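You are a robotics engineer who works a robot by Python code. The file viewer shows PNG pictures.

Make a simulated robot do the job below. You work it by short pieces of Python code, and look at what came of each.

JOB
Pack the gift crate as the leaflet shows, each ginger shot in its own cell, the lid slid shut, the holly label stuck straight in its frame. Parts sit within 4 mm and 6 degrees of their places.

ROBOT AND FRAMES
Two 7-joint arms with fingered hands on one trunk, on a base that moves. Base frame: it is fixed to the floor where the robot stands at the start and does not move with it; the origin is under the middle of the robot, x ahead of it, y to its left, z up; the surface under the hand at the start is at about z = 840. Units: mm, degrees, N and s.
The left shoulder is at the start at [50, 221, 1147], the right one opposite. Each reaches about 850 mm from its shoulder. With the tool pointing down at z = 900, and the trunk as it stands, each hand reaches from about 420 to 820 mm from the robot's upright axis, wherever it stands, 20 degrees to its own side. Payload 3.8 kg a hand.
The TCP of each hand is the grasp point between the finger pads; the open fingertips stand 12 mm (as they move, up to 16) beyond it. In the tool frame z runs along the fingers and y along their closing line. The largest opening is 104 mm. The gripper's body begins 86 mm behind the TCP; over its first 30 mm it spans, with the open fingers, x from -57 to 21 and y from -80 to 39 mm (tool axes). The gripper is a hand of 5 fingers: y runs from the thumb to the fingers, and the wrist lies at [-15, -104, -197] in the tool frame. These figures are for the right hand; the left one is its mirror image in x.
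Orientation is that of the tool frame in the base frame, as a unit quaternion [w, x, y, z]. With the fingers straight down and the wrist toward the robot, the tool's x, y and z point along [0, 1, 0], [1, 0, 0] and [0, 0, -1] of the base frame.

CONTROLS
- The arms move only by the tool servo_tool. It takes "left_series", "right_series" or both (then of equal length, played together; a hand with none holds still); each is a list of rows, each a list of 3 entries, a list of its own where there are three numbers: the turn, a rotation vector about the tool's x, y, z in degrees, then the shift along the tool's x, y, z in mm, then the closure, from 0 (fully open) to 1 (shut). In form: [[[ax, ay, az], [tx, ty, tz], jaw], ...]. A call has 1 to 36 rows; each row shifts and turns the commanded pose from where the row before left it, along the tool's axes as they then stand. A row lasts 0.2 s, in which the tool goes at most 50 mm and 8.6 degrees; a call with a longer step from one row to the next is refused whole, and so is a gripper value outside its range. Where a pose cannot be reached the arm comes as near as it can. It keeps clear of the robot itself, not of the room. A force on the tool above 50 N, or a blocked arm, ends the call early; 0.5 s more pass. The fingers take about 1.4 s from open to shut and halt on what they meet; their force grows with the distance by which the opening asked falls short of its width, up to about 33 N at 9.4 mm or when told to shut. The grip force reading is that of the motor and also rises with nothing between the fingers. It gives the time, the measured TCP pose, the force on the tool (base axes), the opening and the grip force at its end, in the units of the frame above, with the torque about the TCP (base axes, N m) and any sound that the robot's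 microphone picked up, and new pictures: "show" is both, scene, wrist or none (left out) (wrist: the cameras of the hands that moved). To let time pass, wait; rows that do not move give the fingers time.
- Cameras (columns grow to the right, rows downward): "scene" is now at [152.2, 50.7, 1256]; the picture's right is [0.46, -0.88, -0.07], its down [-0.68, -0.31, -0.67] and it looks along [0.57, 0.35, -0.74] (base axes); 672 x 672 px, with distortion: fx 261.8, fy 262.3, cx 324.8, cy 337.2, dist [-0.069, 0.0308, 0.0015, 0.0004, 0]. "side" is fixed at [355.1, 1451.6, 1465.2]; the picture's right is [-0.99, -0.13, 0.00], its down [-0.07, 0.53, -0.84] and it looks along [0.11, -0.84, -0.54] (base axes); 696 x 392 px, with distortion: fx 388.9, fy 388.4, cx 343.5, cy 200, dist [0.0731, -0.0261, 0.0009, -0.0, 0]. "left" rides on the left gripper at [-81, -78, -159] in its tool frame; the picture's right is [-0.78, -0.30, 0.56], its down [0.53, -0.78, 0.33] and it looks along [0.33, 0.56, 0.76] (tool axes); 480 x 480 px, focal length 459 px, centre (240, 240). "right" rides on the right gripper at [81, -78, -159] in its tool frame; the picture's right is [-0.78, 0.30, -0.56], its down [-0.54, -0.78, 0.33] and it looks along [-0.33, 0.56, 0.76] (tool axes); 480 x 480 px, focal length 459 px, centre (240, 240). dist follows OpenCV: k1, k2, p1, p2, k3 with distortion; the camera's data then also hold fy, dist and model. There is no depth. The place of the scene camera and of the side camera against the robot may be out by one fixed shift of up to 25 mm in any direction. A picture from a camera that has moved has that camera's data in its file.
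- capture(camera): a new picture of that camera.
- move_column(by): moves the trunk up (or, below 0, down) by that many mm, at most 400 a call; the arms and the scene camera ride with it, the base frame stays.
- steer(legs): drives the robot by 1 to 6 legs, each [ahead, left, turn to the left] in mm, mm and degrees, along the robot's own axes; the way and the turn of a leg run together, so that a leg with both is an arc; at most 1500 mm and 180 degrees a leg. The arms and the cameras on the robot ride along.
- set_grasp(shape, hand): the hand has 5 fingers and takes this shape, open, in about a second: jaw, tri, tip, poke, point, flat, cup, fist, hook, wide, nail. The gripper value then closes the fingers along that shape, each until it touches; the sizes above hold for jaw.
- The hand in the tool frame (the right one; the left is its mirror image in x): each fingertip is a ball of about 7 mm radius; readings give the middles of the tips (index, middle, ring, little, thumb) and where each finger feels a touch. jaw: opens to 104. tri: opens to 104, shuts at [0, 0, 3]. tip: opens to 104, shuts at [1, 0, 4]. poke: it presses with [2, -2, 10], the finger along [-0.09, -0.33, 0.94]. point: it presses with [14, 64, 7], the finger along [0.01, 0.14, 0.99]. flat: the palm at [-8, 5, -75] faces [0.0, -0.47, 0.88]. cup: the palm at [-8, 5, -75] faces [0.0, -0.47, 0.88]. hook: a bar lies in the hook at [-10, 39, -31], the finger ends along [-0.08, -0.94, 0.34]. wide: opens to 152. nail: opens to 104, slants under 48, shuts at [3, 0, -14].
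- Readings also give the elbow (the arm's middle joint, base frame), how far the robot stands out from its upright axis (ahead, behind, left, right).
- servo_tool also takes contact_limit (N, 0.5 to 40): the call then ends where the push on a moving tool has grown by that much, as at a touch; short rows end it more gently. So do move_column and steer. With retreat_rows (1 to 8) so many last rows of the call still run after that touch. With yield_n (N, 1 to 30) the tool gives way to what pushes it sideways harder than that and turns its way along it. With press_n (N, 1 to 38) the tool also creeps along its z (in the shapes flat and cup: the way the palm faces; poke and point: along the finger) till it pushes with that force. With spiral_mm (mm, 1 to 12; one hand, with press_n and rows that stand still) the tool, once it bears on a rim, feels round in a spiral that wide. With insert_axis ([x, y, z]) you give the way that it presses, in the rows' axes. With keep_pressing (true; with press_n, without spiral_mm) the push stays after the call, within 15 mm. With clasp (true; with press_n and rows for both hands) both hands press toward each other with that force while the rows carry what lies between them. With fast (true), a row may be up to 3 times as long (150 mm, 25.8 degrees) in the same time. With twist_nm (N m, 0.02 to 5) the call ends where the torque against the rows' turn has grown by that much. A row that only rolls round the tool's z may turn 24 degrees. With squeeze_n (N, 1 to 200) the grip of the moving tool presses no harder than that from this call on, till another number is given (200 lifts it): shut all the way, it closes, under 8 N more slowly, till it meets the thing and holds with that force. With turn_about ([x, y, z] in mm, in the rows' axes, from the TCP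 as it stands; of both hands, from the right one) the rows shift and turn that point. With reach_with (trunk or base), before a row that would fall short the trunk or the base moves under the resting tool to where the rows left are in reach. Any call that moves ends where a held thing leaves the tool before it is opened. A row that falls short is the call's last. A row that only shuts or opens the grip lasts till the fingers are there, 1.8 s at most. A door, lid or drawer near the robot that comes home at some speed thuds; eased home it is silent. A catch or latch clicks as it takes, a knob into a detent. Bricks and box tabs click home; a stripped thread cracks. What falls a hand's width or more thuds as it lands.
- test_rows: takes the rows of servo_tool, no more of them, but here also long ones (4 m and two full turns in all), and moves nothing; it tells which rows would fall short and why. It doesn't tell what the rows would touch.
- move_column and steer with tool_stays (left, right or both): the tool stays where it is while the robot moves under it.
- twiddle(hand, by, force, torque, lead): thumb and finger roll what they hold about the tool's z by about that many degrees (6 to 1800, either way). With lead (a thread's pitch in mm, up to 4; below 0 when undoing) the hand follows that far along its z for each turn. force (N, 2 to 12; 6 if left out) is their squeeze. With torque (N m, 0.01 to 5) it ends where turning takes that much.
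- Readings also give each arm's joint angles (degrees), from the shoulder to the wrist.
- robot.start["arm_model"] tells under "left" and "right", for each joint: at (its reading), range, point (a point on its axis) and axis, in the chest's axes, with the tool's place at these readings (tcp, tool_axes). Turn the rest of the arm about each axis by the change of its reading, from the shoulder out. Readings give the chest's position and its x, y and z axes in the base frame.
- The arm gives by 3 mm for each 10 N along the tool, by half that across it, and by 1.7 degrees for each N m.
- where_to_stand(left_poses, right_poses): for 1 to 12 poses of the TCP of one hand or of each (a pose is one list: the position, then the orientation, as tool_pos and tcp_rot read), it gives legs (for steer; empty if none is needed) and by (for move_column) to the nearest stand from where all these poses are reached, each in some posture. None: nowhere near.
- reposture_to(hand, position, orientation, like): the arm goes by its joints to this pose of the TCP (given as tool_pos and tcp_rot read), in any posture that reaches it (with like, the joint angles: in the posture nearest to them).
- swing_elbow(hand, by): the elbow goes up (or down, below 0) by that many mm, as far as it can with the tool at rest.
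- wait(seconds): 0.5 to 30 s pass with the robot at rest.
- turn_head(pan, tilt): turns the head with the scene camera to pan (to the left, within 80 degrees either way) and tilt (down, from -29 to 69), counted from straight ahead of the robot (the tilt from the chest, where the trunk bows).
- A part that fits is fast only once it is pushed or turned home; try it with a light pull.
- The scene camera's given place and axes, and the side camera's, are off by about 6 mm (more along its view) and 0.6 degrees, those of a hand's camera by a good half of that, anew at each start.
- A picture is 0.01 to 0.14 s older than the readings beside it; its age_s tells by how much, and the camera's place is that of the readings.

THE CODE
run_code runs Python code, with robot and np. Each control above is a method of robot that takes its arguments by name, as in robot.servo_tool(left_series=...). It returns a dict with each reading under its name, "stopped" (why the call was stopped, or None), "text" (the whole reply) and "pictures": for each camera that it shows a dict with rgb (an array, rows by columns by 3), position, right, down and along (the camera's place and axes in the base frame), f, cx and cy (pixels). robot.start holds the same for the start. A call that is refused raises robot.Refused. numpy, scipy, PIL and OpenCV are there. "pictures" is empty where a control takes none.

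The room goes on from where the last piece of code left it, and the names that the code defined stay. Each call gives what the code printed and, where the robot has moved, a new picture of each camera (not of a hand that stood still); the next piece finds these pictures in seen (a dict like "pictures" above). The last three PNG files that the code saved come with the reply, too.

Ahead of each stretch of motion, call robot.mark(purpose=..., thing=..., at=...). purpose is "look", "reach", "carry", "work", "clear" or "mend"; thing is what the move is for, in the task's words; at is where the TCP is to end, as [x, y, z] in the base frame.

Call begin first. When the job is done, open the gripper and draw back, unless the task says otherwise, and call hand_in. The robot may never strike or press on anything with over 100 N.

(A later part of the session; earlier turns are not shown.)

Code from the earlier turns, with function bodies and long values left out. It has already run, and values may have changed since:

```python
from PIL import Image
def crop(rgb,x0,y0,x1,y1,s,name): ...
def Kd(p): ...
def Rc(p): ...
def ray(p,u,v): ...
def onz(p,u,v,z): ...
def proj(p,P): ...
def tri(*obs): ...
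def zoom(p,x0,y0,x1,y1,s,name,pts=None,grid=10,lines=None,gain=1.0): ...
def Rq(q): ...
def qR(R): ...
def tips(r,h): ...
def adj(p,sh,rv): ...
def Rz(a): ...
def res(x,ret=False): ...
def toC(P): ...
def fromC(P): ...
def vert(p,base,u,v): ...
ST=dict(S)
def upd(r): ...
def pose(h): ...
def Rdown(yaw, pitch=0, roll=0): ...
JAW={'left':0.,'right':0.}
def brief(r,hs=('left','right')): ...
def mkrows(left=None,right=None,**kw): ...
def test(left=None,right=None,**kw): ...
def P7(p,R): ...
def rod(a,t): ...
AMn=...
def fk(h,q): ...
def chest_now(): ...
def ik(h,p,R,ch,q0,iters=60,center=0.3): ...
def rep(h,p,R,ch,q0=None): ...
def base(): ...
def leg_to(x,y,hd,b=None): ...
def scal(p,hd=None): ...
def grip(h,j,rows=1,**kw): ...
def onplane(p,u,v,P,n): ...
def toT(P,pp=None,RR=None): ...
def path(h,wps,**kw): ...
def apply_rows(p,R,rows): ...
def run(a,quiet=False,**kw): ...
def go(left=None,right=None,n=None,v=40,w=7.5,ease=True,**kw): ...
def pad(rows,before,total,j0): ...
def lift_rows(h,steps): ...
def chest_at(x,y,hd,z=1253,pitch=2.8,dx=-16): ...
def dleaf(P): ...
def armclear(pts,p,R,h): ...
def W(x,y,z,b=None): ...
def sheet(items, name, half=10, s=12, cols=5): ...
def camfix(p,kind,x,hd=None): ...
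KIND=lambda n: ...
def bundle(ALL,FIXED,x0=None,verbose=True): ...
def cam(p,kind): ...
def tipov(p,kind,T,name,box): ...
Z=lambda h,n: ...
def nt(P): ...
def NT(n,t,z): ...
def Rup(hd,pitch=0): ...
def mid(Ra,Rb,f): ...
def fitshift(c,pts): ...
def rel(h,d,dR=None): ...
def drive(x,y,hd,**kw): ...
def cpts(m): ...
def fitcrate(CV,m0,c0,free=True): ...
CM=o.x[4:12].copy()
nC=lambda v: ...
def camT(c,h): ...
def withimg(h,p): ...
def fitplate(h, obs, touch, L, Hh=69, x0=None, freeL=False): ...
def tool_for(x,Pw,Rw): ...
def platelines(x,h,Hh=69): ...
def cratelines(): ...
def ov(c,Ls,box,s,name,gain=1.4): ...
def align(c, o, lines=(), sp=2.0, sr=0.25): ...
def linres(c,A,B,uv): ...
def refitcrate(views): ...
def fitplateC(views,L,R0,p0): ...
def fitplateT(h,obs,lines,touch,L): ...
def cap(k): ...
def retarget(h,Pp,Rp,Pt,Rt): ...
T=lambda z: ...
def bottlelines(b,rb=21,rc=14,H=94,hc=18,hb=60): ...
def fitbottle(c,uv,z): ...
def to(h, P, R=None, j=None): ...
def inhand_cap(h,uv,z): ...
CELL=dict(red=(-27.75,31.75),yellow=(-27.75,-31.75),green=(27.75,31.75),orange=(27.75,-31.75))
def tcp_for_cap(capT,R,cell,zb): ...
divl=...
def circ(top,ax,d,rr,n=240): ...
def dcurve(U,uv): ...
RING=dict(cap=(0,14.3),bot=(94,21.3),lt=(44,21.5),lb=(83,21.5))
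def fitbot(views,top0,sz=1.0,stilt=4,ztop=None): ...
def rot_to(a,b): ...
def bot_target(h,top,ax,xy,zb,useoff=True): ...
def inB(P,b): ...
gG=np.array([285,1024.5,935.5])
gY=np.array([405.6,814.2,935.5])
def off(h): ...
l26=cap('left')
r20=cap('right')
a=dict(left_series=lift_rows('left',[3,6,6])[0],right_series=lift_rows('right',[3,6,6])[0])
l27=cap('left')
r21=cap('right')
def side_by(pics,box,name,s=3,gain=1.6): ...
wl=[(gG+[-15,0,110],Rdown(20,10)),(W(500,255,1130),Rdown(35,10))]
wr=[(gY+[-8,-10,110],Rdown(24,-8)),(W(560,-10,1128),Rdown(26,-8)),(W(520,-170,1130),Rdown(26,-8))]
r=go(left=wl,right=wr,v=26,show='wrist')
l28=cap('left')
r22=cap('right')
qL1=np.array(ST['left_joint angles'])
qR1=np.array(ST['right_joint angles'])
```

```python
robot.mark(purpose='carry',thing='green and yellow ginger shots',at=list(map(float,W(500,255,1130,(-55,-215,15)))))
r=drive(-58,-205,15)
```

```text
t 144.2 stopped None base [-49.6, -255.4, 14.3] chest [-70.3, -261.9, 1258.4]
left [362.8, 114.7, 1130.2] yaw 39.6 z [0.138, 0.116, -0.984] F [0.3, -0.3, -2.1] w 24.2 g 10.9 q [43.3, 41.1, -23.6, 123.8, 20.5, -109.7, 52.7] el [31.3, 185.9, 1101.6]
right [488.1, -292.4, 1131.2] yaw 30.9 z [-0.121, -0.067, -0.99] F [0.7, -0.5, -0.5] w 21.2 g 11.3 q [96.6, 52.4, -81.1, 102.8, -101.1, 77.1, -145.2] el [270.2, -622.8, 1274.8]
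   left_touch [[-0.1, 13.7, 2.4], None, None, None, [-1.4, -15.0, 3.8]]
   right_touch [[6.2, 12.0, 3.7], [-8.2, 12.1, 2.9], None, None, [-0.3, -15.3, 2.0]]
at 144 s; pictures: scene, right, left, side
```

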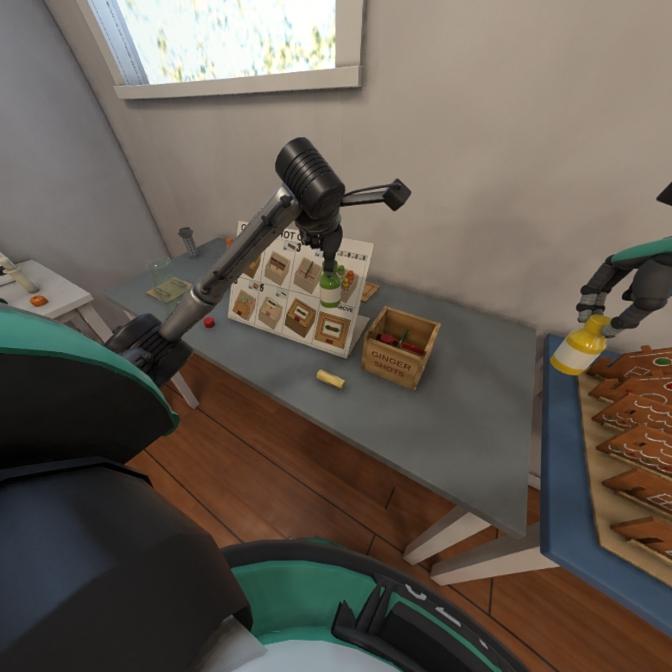

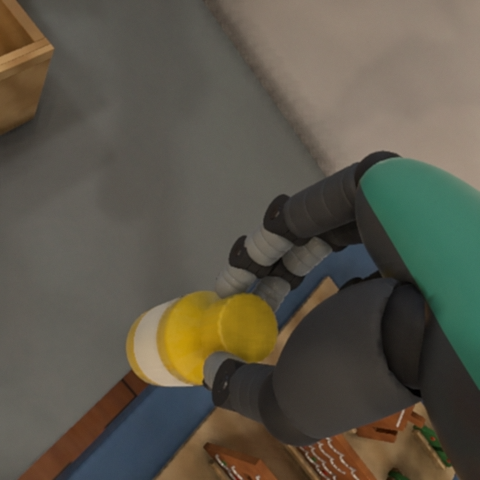

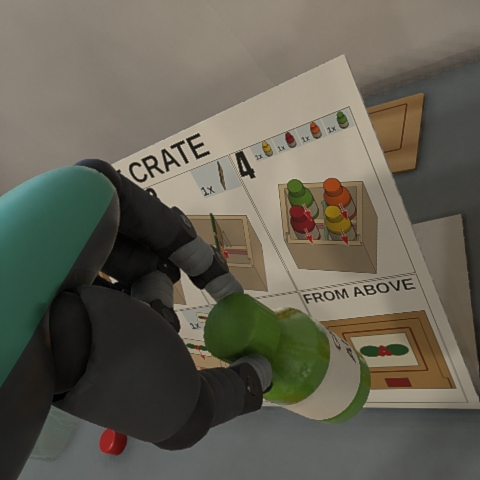

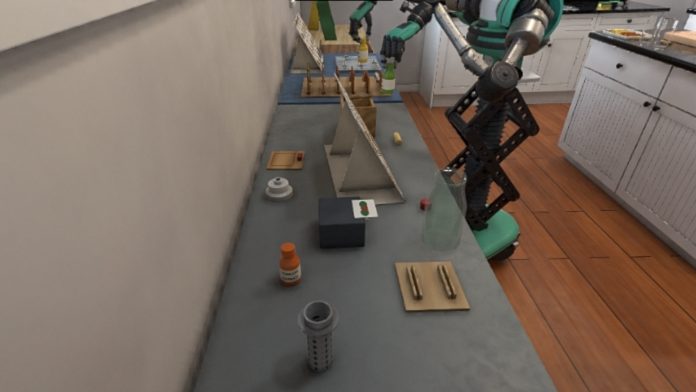

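```python
cs=cap('scene'); cl=cap('left'); cr=cap('right'); cd=cap('side')
Image.fromarray(cs['rgb']).resize((1344,1344),Image.BICUBIC).save('s.png')
side_by([cl,cr],(0,0,480,480),'h.png',s=1.6,gain=1.2)
Image.fromarray(cd['rgb']).resize((1392,784),Image.BICUBIC).save('d.png')
print(ST['text'])
```

```text
time_s: 144.2
left_tool_pos: [362.8, 114.7, 1130.2]
left_tcp_rot: [0.038, 0.424, 0.901, 0.082]
left_wrist_force: [0.3, -0.3, -2.1]
left_moment: [-0.01, 0.02, 0.02]
left_width: 24.2
left_grasp_force: 10.9
left_shape: tip
left_fingertips: [[-1.0, 19.3, 4.5], [8.6, -2.5, -58.0], [24.4, -3.4, -65.5], [37.8, -4.8, -71.0], [-0.2, -19.5, 3.1]]
left_touch: [[-0.1, 13.7, 2.4], -, -, -, [-1.4, -15.0, 3.8]]
left_joint angles: [43.3, 41.1, -23.6, 123.8, 20.5, -109.7, 52.7]
left_elbow: [31.3, 185.9, 1101.6]
right_tool_pos: [488.1, -292.4, 1131.2]
right_tcp_rot: [-0.036, 0.492, 0.868, -0.059]
right_wrist_force: [0.7, -0.5, -0.5]
right_moment: [0.02, -0.01, -0.02]
right_width: 21.2
right_grasp_force: 11.3
right_shape: tri
right_fingertips: [[9.4, 16.1, 3.7], [-9.3, 17.5, 4.1], [-25.1, -3.6, -65.5], [-37.2, -5.8, -70.8], [0.4, -19.5, 3.7]]
right_touch: [[6.2, 12.0, 3.7], [-8.2, 12.1, 2.9], -, -, [-0.3, -15.3, 2.0]]
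right_joint angles: [96.6, 52.4, -81.1, 102.8, -101.1, 77.1, -145.2]
right_elbow: [270.2, -622.8, 1274.8]
trunk travel left (down, up): [-328.0, 128.0]
robot x, y, heading: [-49.6, -255.4, 14.3]
stands out: [580.0, 339.0, 481.0, 507.0]
chest position: [-70.3, -261.9, 1258.4]
chest axes: [[0.9681, 0.2464, -0.0454], [-0.2466, 0.9691, 0.0015], [0.0443, 0.0097, 0.999]]
head pan, tilt: [28.0, 41.0]
at 144 s; pictures: s.png, h.png, d.png
```

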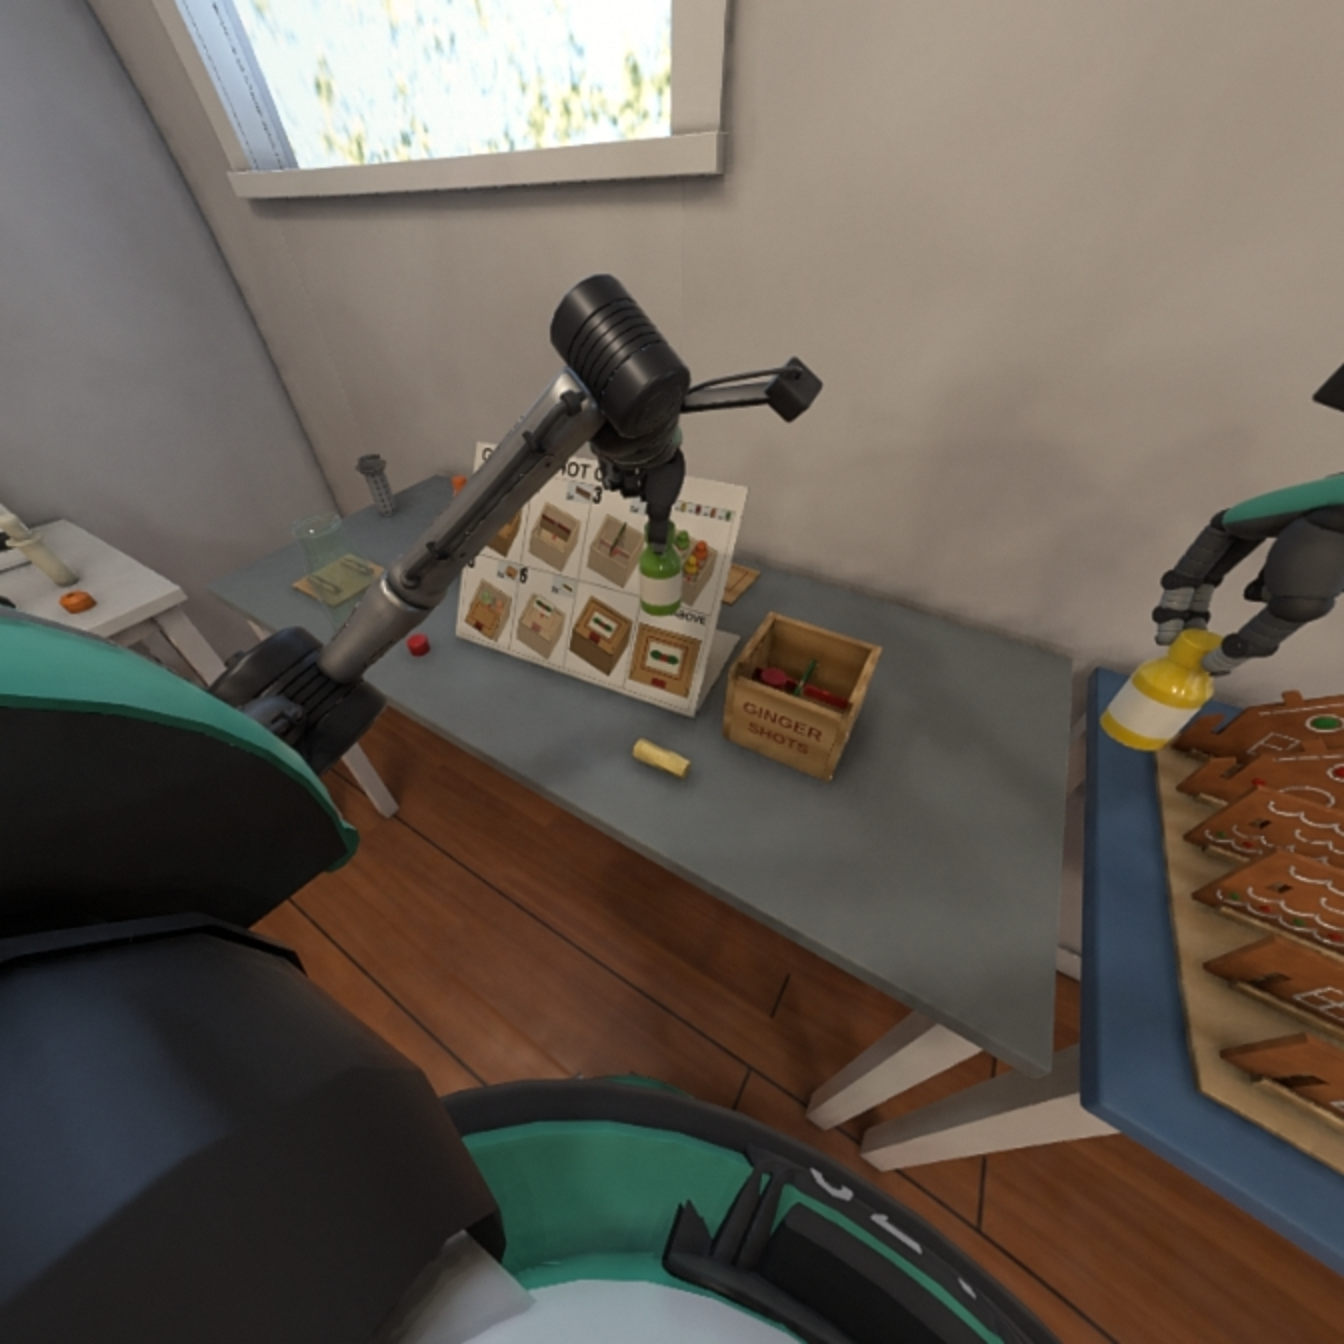

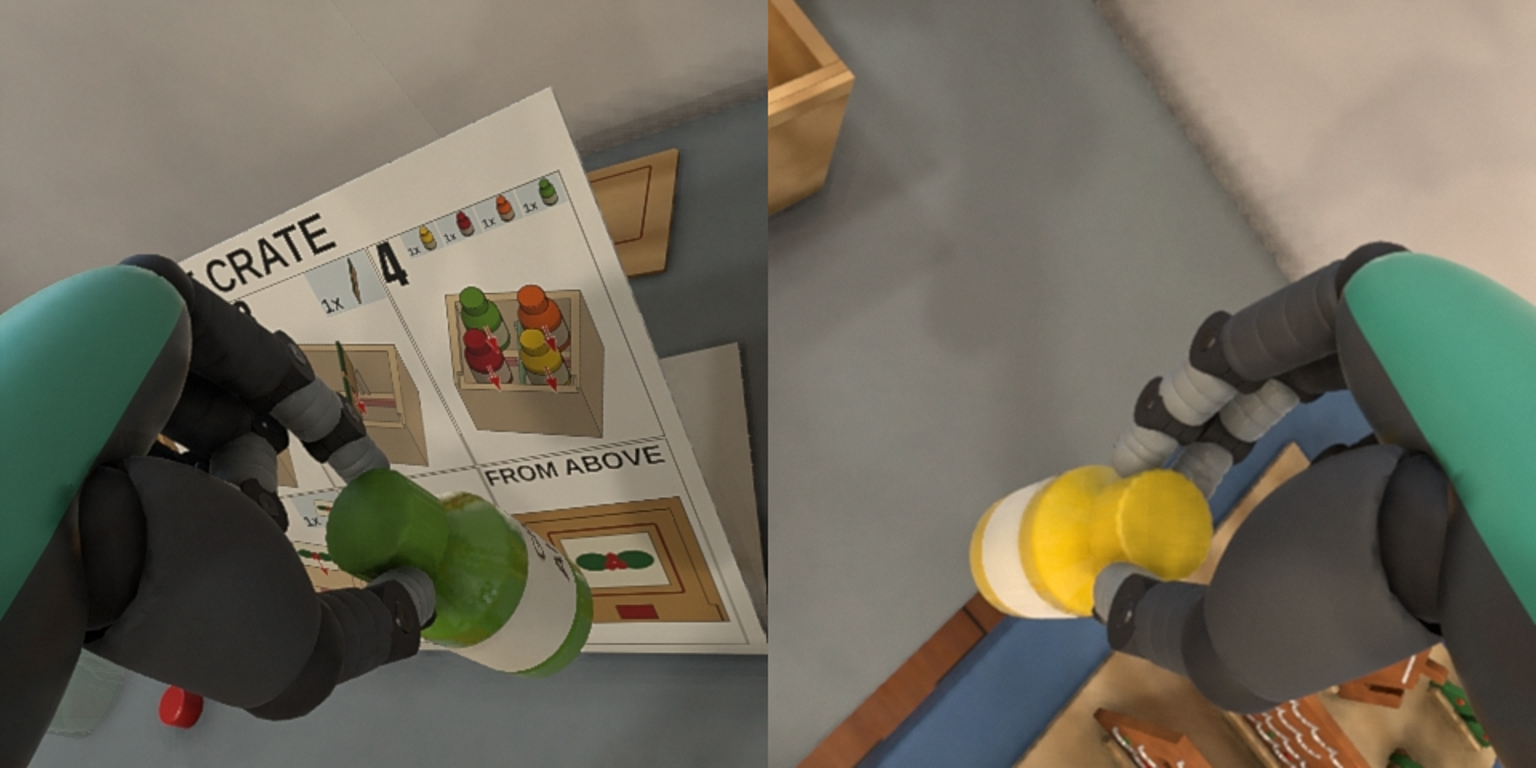

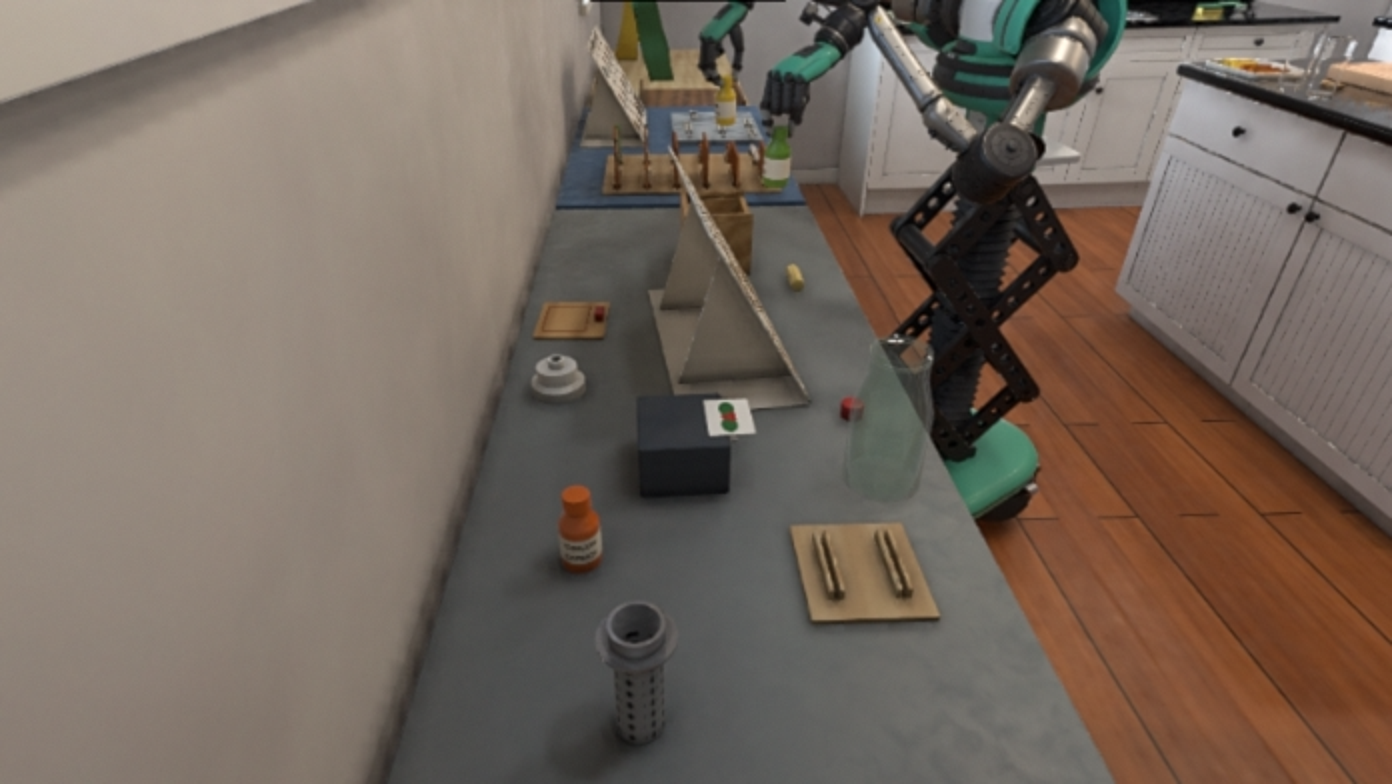

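```python
np.set_printoptions(precision=1,suppress=True)
capG=np.array([0,-0.5,-4.6])
ch=chest_now(); q0=np.array(ST['left_joint angles'])
for hd in (40,48,56):
    R=Rdown(hd,10)
    q=q0
    for zb in (150,125,60,9.5):
        P=tcp_for_cap(capG,R,'green',zb)
        q,e,mg,pts=ik('left',P,R,ch,q); print(hd,zb,P,'err %.1f mg %.0f'%(e,mg),q,'el',pts[3],armclear(pts,P,R,'left'))
R=Rdown(54,10)
p0,R0=pose('left')
r=test(left=[(tcp_for_cap(capG,R,'green',150),R,JAW['left']),(tcp_for_cap(capG,R,'green',9.5),R,JAW['left'])])
print(AMn['left']['rng'])
```

```text
40 150 [ 501.    24.4 1080.7] err 0.0 mg 21 [ 75.5  30.5 -68.2  92.3  28.9 -93.9  75.8] el [ 132.1  146.1 1190. ] (289, 178, 294)
40 125 [ 501.    24.4 1055.7] err 0.0 mg 28 [ 84.   32.9 -83.1  92.1  36.2 -87.5  84.4] el [ 131.3  155.7 1221.8] (277, 167, 284)
40 60 [501.   24.4 990.7] err 0.0 mg 31 [ 74.2  31.7 -80.6  89.8  27.6 -84.2  85.5] el [ 125.9  148.8 1178.6] (249, 142, 264)
40 9.5 [501.   24.4 940.2] err 0.0 mg 33 [ 64.   29.3 -74.6  86.3  18.7 -81.5  83.7] el [ 116.6  135.6 1135.5] (228, 125, 251)
48 150 [ 500.9   24.5 1080.7] err 0.0 mg 16 [ 76.8  27.  -69.3  88.7  27.5 -99.4  81.6] el [ 144.   132.2 1192.9] (291, 181, 292)
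48 125 [ 500.9   24.5 1055.7] err 0.0 mg 23 [ 88.2  29.5 -88.4  88.5  39.3 -91.5  92.4] el [ 144.3  142.4 1237.6] (281, 171, 282)
48 60 [500.9  24.5 990.7] err 0.0 mg 26 [ 78.   28.4 -85.3  86.2  30.5 -88.8  93.3] el [ 140.5  136.3 1191.6] (254, 147, 263)
48 9.5 [500.9  24.5 940.2] err 0.0 mg 28 [ 67.3  26.2 -78.5  82.6  20.6 -86.7  91.2] el [ 131.5  123.8 1145.3] (234, 130, 251)
56 150 [ 500.8   24.6 1080.7] err 0.0 mg 9 [  74.9   22.3  -66.    84.3   22.8 -105.6   84.5] el [ 154.9  112.  1183.5] (291, 183, 289)
56 125 [ 500.8   24.6 1055.7] err 0.0 mg 20 [ 91.4  25.6 -92.5  84.1  43.  -95.3  99.3] el [ 156.5  126.6 1250.2] (283, 173, 279)
56 60 [500.8  24.6 990.7] err 0.0 mg 22 [ 81.7  24.7 -89.9  81.8  34.6 -92.7 100.6] el [ 154.5  121.4 1205. ] (257, 150, 260)
56 9.5 [500.8  24.6 940.2] err 0.0 mg 24 [ 70.9  22.8 -82.7  78.1  24.2 -91.1  98.5] el [ 146.4  110.1 1157.2] (238, 135, 250)
every row is in reach
left fingertips at the last pose, as now bent (base frame): [[512.0, 41.0, 940.0], [485.0, 21.0, 997.0], [471.0, 29.0, 1004.0], [460.0, 34.0, 1010.0], [489.0, 11.0, 934.0]]
[[ -66.  170.]
 [ -23.  147.]
 [-147.  147.]
 [   2.  144.]
 [-164.  164.]
 [-115.  115.]
 [-172.  172.]]
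at 144 s; pictures: scene, side
```

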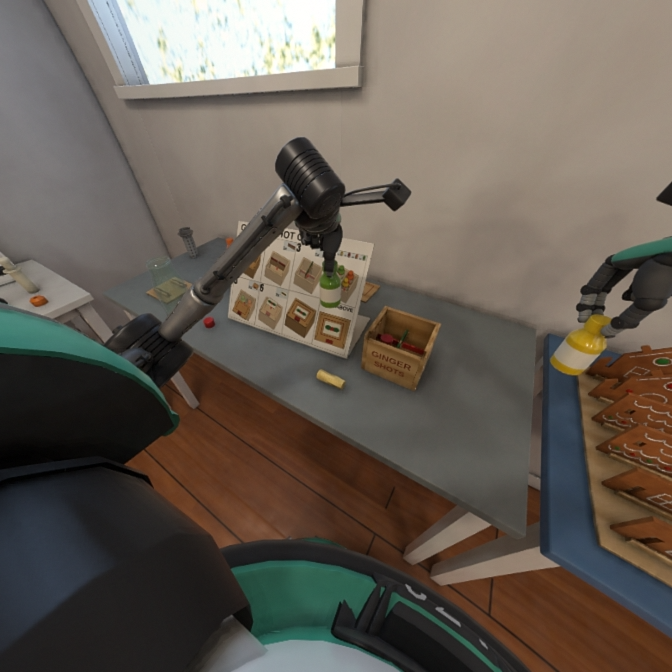

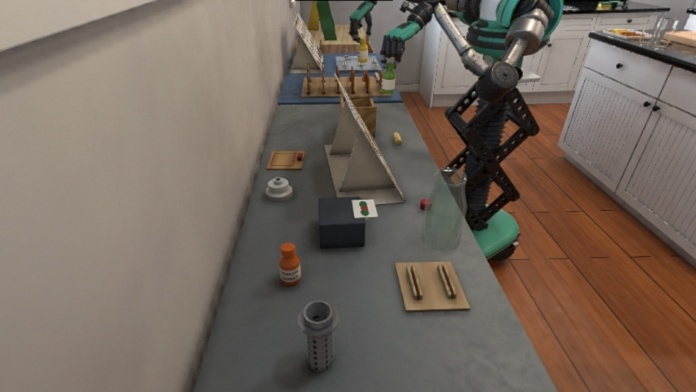

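```python
RG=Rdown(54,10)
PG=tcp_for_cap(capG,RG,'green',135)
robot.mark(purpose='carry',thing='green ginger shot',at=tcp_for_cap(capG,RG,'green',9.5).tolist())
p0,R0=pose('left')
r=go(left=[(np.array([450,45,1100.]),mid(R0,RG,.65),JAW['left']),(PG,RG,JAW['left'])],v=28,w=4)
cl=cap('left'); cs=cap('scene'); cr=cap('right')
ov(cl,cratelines()+divl(),(0,0,480,480),2.5,'a.png',gain=1.5)
ov(cs,cratelines()+divl(),(330,220,470,400),6,'b.png',gain=1.5)
```

```text
t 146.1 stopped None base [-49.6, -255.2, 14.3] chest [-70.9, -260.5, 1257.3]
left [501.1, 25.8, 1066.8] yaw 53.9 z [0.104, 0.14, -0.985] F [-0.8, -1.2, -2.1] w 24.2 g 10.3 q [58.3, 13.3, -44.3, 85.4, -0.8, -106.2, 68.0] el [143.3, 70.2, 1111.1]
   left_touch [[-0.5, 13.6, 3.3], None, None, None, [-0.7, -15.2, 4.2]]
   right_touch [[5.9, 12.2, 4.0], [-8.3, 13.4, 4.0], None, None, [-0.2, -15.4, 1.9]]
   left joints allow a turn about the tool's z of [150.0, -20.0]
at 146 s; pictures: scene, left, side, a.png, b.png
```

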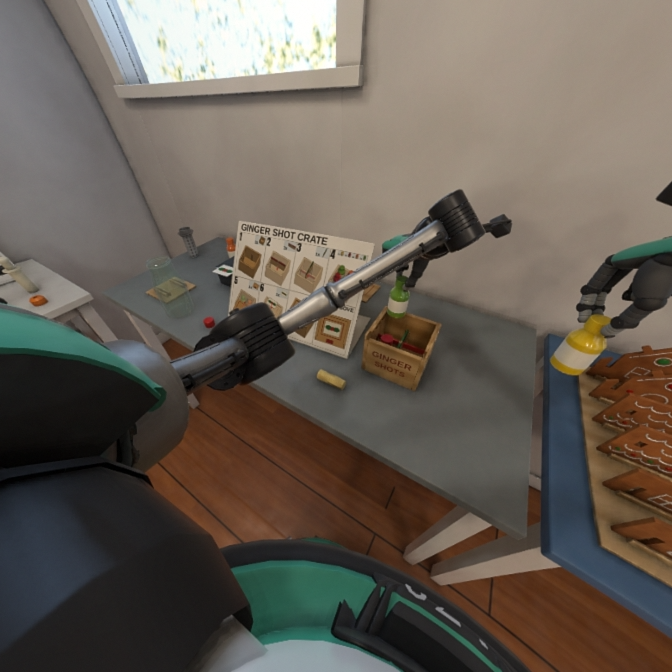

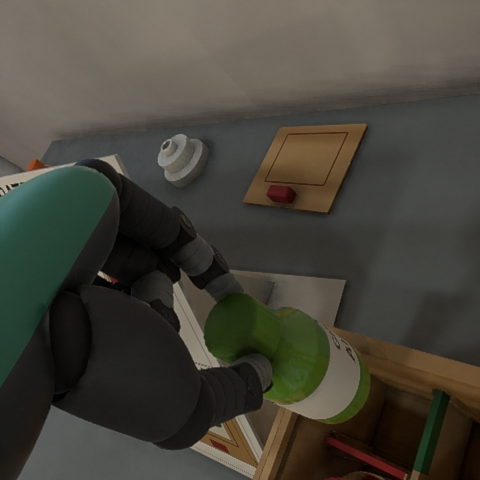

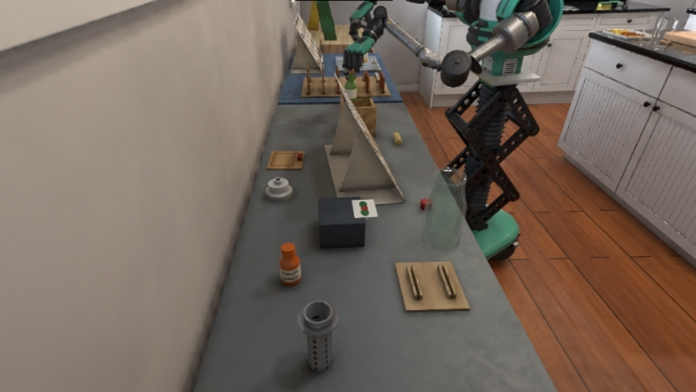

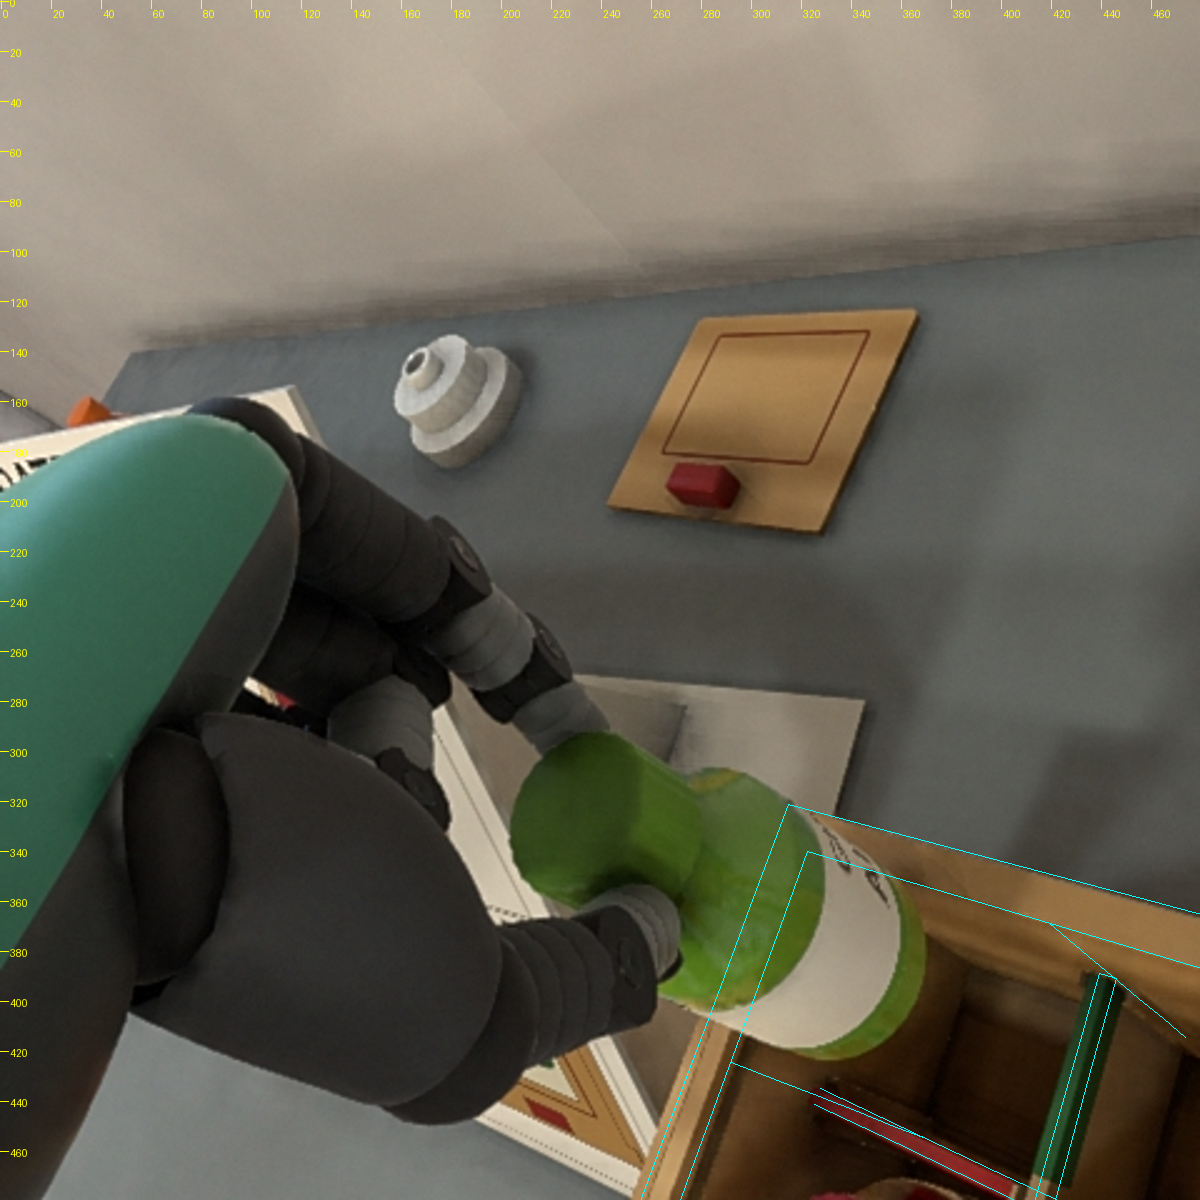

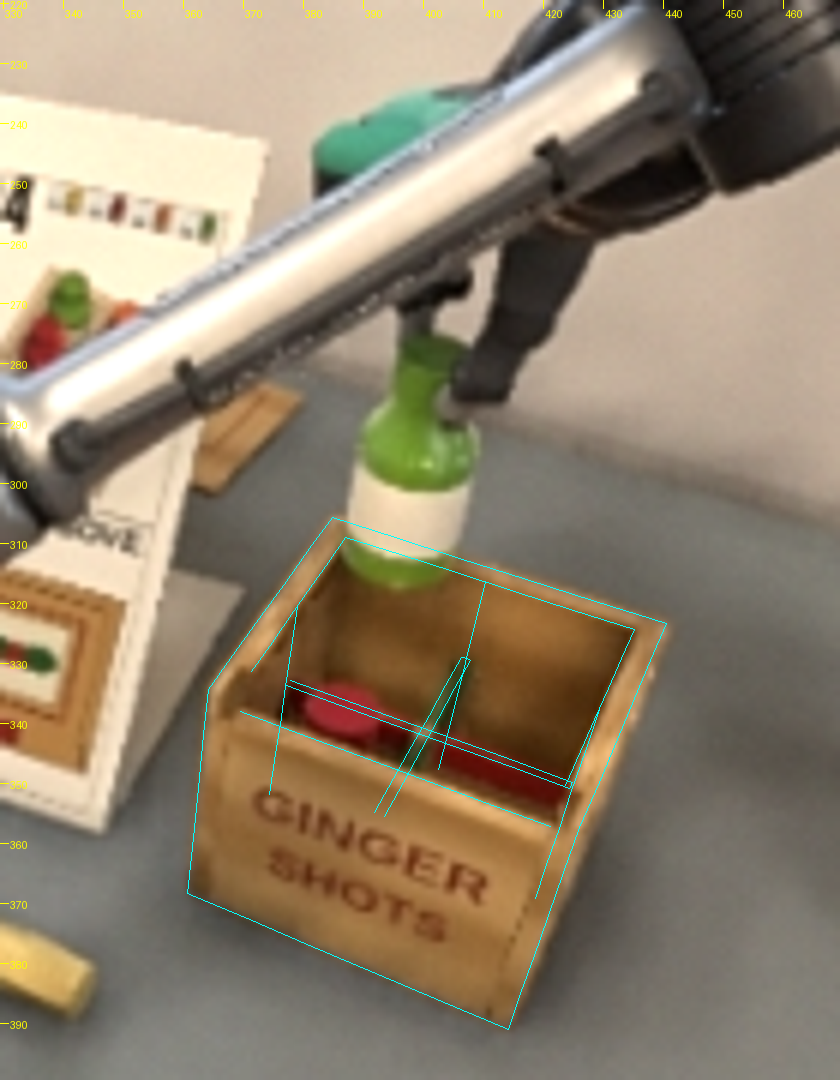

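```python
clLid1=cl; clG1=cl; csG1=cs
zoom(cl,240,290,480,480,5,'a.png',gain=2.0)
zoom(cl,195,280,385,435,6,'b.png',gain=2.0)
zoom(cs,355,265,445,395,9,'c.png',gain=1.5,grid=5)
```

```text
at 146 s; pictures: a.png, b.png, c.png
```

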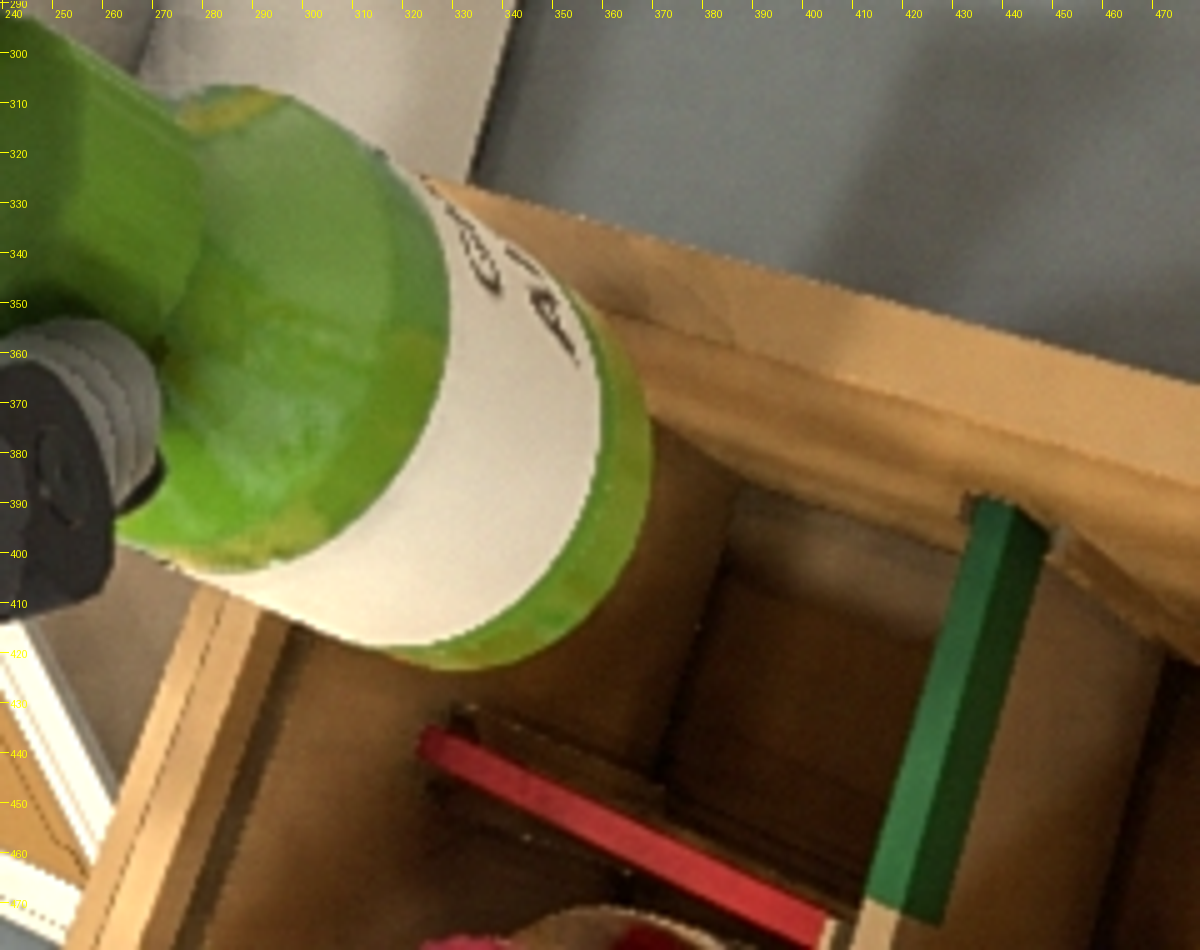

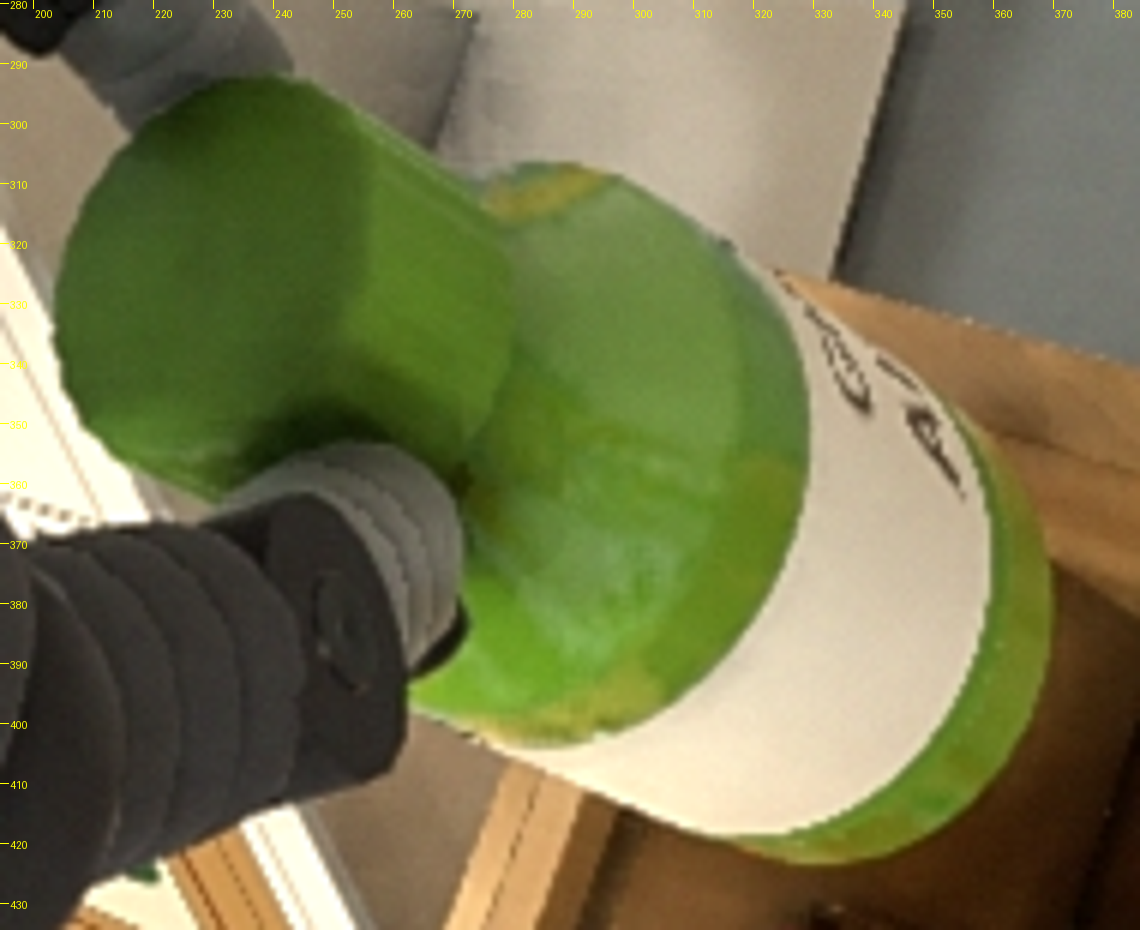

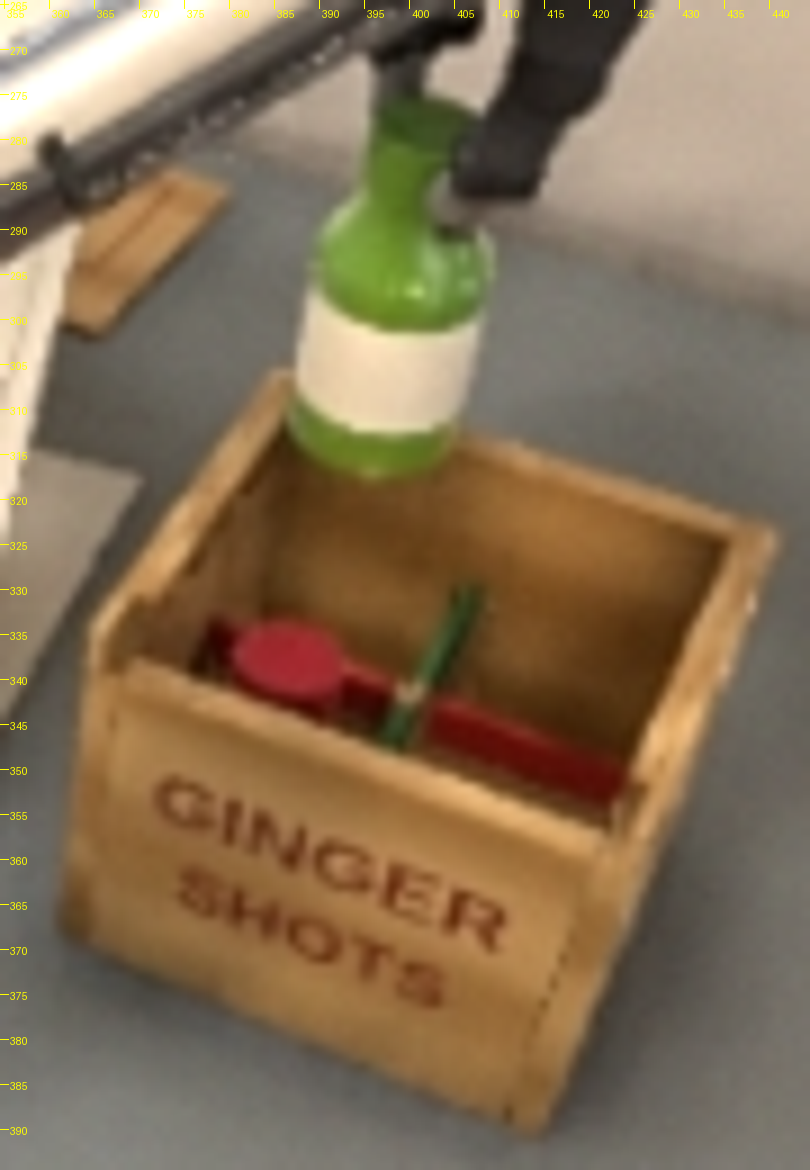

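```python
linesL=[('BLt','BRt',(333.5,326.1)),('BLt','BRt',(399.5,345.1)),('BLt','BRt',(477.5,365.9)),('iBLt','iBRt',(363.5,352.9)),('iBLt','iBRt',(477.5,387.3)),('FLt','BLt',(279.5,407.5)),('FLt','BLt',(253.1,478.5)),('lipL','iBLt',(291.9,411.5)),('lipL','iBLt',(265.5,478.5))]
ptsS=dict(FLt=(364.5,334.3),BLt=(385,305.6),BRt=(440.9,323.4),FRb=(414.5,391),FLb=(361,368.4))
print(proj(cl,fromC([cpts(CM)['iBLf']])))
c1,c2=refitcrate([(cl,{},linesL,1.5,.2),(cs,ptsS,[],3,.3)])
obL=dict(cap=[(203.7,334.5),(211.2,311.2),(221.2,298.2),(236.2,291.7),(254.5,312.8),(252,332.8),(209.5,352.8)],lt=[(329.5,352.8),(323.7,377.8),(307.8,396.2),(285.3,404.2),(324.5,329.5)],lb=[(359.8,372.8),(352.8,397.8),(337.8,413.7),(321.2,418.7)],bot=[(370,382.8),(362.8,404.5),(347.8,419.5),(331.2,423.7)])
obS=dict(capc=np.array((401.7,278.1)),lt=[(388.9,296.7),(398.9,301.4),(407.8,299.5)],lb=[(387.8,308.9),(397.3,312.7),(405,311.2)],bot=[(396.2,317.6),(388.9,314.7),(403.4,315)])
p,R=pose('left'); top0=p+R@capG; print('nominal',toC(top0))
t1,a1=fitbot([(c1,obL,.8)],top0)
t2,a2=fitbot([(c2,obS,.5)],top0)
tG,aG=fitbot([(c1,obL,.8),(c2,obS,.5)],top0)
print('red',toC(onz(c2,386.5,337.8,841.1+103.5)))
ov(c1,cratelines()+divl()+[circ(tG,aG,*RING[k],40) for k in RING]+[circ(fromC([*CELL['red'],103.5]),np.array([0,0,-1.]),0,14.3,40)],(195,280,480,480),4,'a.png',gain=2)
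```

```text
[[390.3 386. ]]
crate [478.  -10.6  10.8] cams [[0.12, -0.29, 0.11, -0.01, -0.0, -0.02], [-0.48, 1.26, -0.21, 0.03, -0.14, 0.06]] res [-0.7  0.7  0.   0.2 -0.2  1.   1.7 -0.8 -2.9  0.1 -0.2  0.1 -0.1 -0.  -0.1 -0.2  0.   0.3  0.1 -0.  -0.  -0.2  0.  -0.1 -0.2 -0.2  0.4 -0.1  0.1 -0.5  0.2]
nominal [ 28.6  30.5 230.1]
top [ 29.4  30.4 231.1] bottom [ 30.3  33.2 137.1] tilt [0.2 1.8] res [0.3 1.  0.6 0.7 6.6 5.9 0.  2.9 3.8 3.2 2.  3.  2.4 3.6 2.2 0.7 0.3 0.5 0.5 1.  1.  0.1 0.4]
top [ 28.4  33.7 230.2] bottom [ 31.9  33.6 136.3] tilt [2.1 0.4] res [-0.   1.2  2.2  1.7  2.5  0.3  2.5  0.3  0.3  0.1  0.6  0.1  0.5  0.1]
top [ 29.5  32.  230. ] bottom [ 30.4  33.6 136. ] tilt [0.3 1.1] res [ 0.8  1.4  0.3  0.8  4.9  3.9  0.2  4.1  5.1  4.4  2.7  3.9  2.2  3.3  1.9  0.4  0.2  0.5  0.6  1.2  2.7  1.4  2.9  1.6  1.5  0.6  3.   0.1  0.3  0.6  0.9
 -0.1  0.1  0.3]
red [-31.3  27.9 103.5]
at 146 s; pictures: a.png
```

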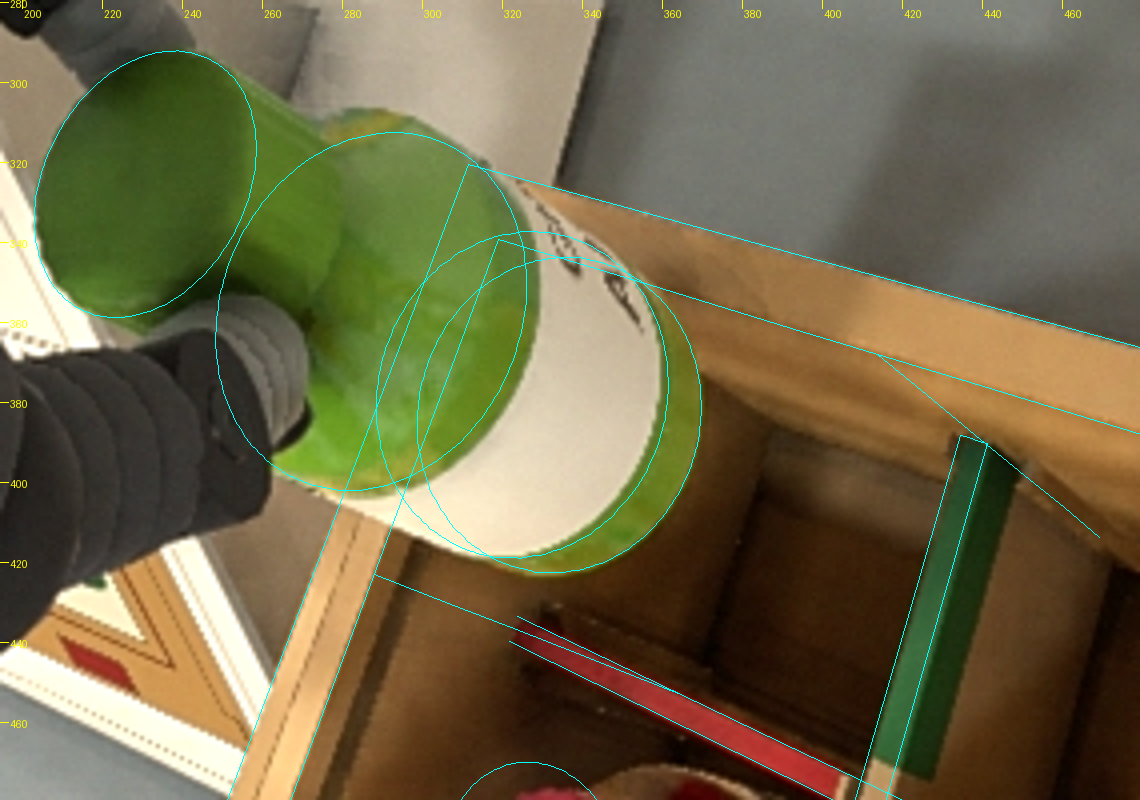

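```python
RING.update(lt=(46.5,21.6),lb=(81,21.6),cap=(0,14.0))
tG,aG=fitbot([(c1,obL,.8),(c2,obS,.5)],top0)
p,R=pose('left'); topT=R.T@(tG-p); axT=R.T@aG; print(topT,axT)
Pa,Ra=bot_target('left',tG,aG,CELL['green'],124)
Pb,Rb=bot_target('left',tG,aG,CELL['green'],22)
r=go(left=[(Pa,Ra,JAW['left']),(Pb,Rb,JAW['left'])],v=10,w=3,contact_limit=3)
cl=cap('left'); cs=cap('scene')
p,R=pose('left'); tG2=p+R@topT; aG2=R@axT; print(toC(tG2),toC(tG2+94*aG2))
ov(cl,cratelines()+divl()+[circ(tG2,aG2,*RING[k],40) for k in RING],(100,180,480,480),3,'a.png',gain=2)
ov(cs,cratelines()+divl()+[circ(tG2,aG2,*RING['cap'],40)],(350,270,450,400),8,'b.png',gain=1.5)
```

```text
top [ 29.6  32.6 230.1] bottom [ 30.3  33.3 136.1] tilt [0.3 0.5] res [ 1.2  1.9  0.   1.1  2.5  1.3  0.3  1.4  2.   1.4  0.9  2.4  0.4  1.2  0.5  0.1  0.   0.9  0.1  0.7  1.9  1.   1.6  0.1  0.7  0.1  1.7  0.3  0.3  0.6  1.1
 -0.   0.1  0.1]
[ 0.8  1.5 -4.2] [ 0.  -0.2  1. ]
t 151.4 stopped None base [-49.6, -255.2, 14.3] chest [-71.3, -260.2, 1257.3]
left [499.0, 24.1, 951.7] yaw 54.0 z [0.099, 0.125, -0.987] F [-1.1, -0.3, -1.5] w 25.2 g 11.2 q [48.5, 14.1, -47.8, 81.1, -4.3, -95.1, 75.4] el [115.5, 66.6, 1072.0]
   left_touch [[0.4, 14.2, 3.4], None, None, None, [-0.8, -14.3, 4.3]]
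   right_touch [[5.7, 11.4, 4.5], [-8.0, 13.0, 3.5], None, None, [-0.7, -15.4, 2.1]]
   left joints allow a turn about the tool's z of [150.0, -60.0]
[ 27.2  31.4 115. ] [27.2 30.8 21. ]
at 151 s; pictures: scene, left, side, a.png, b.png
```

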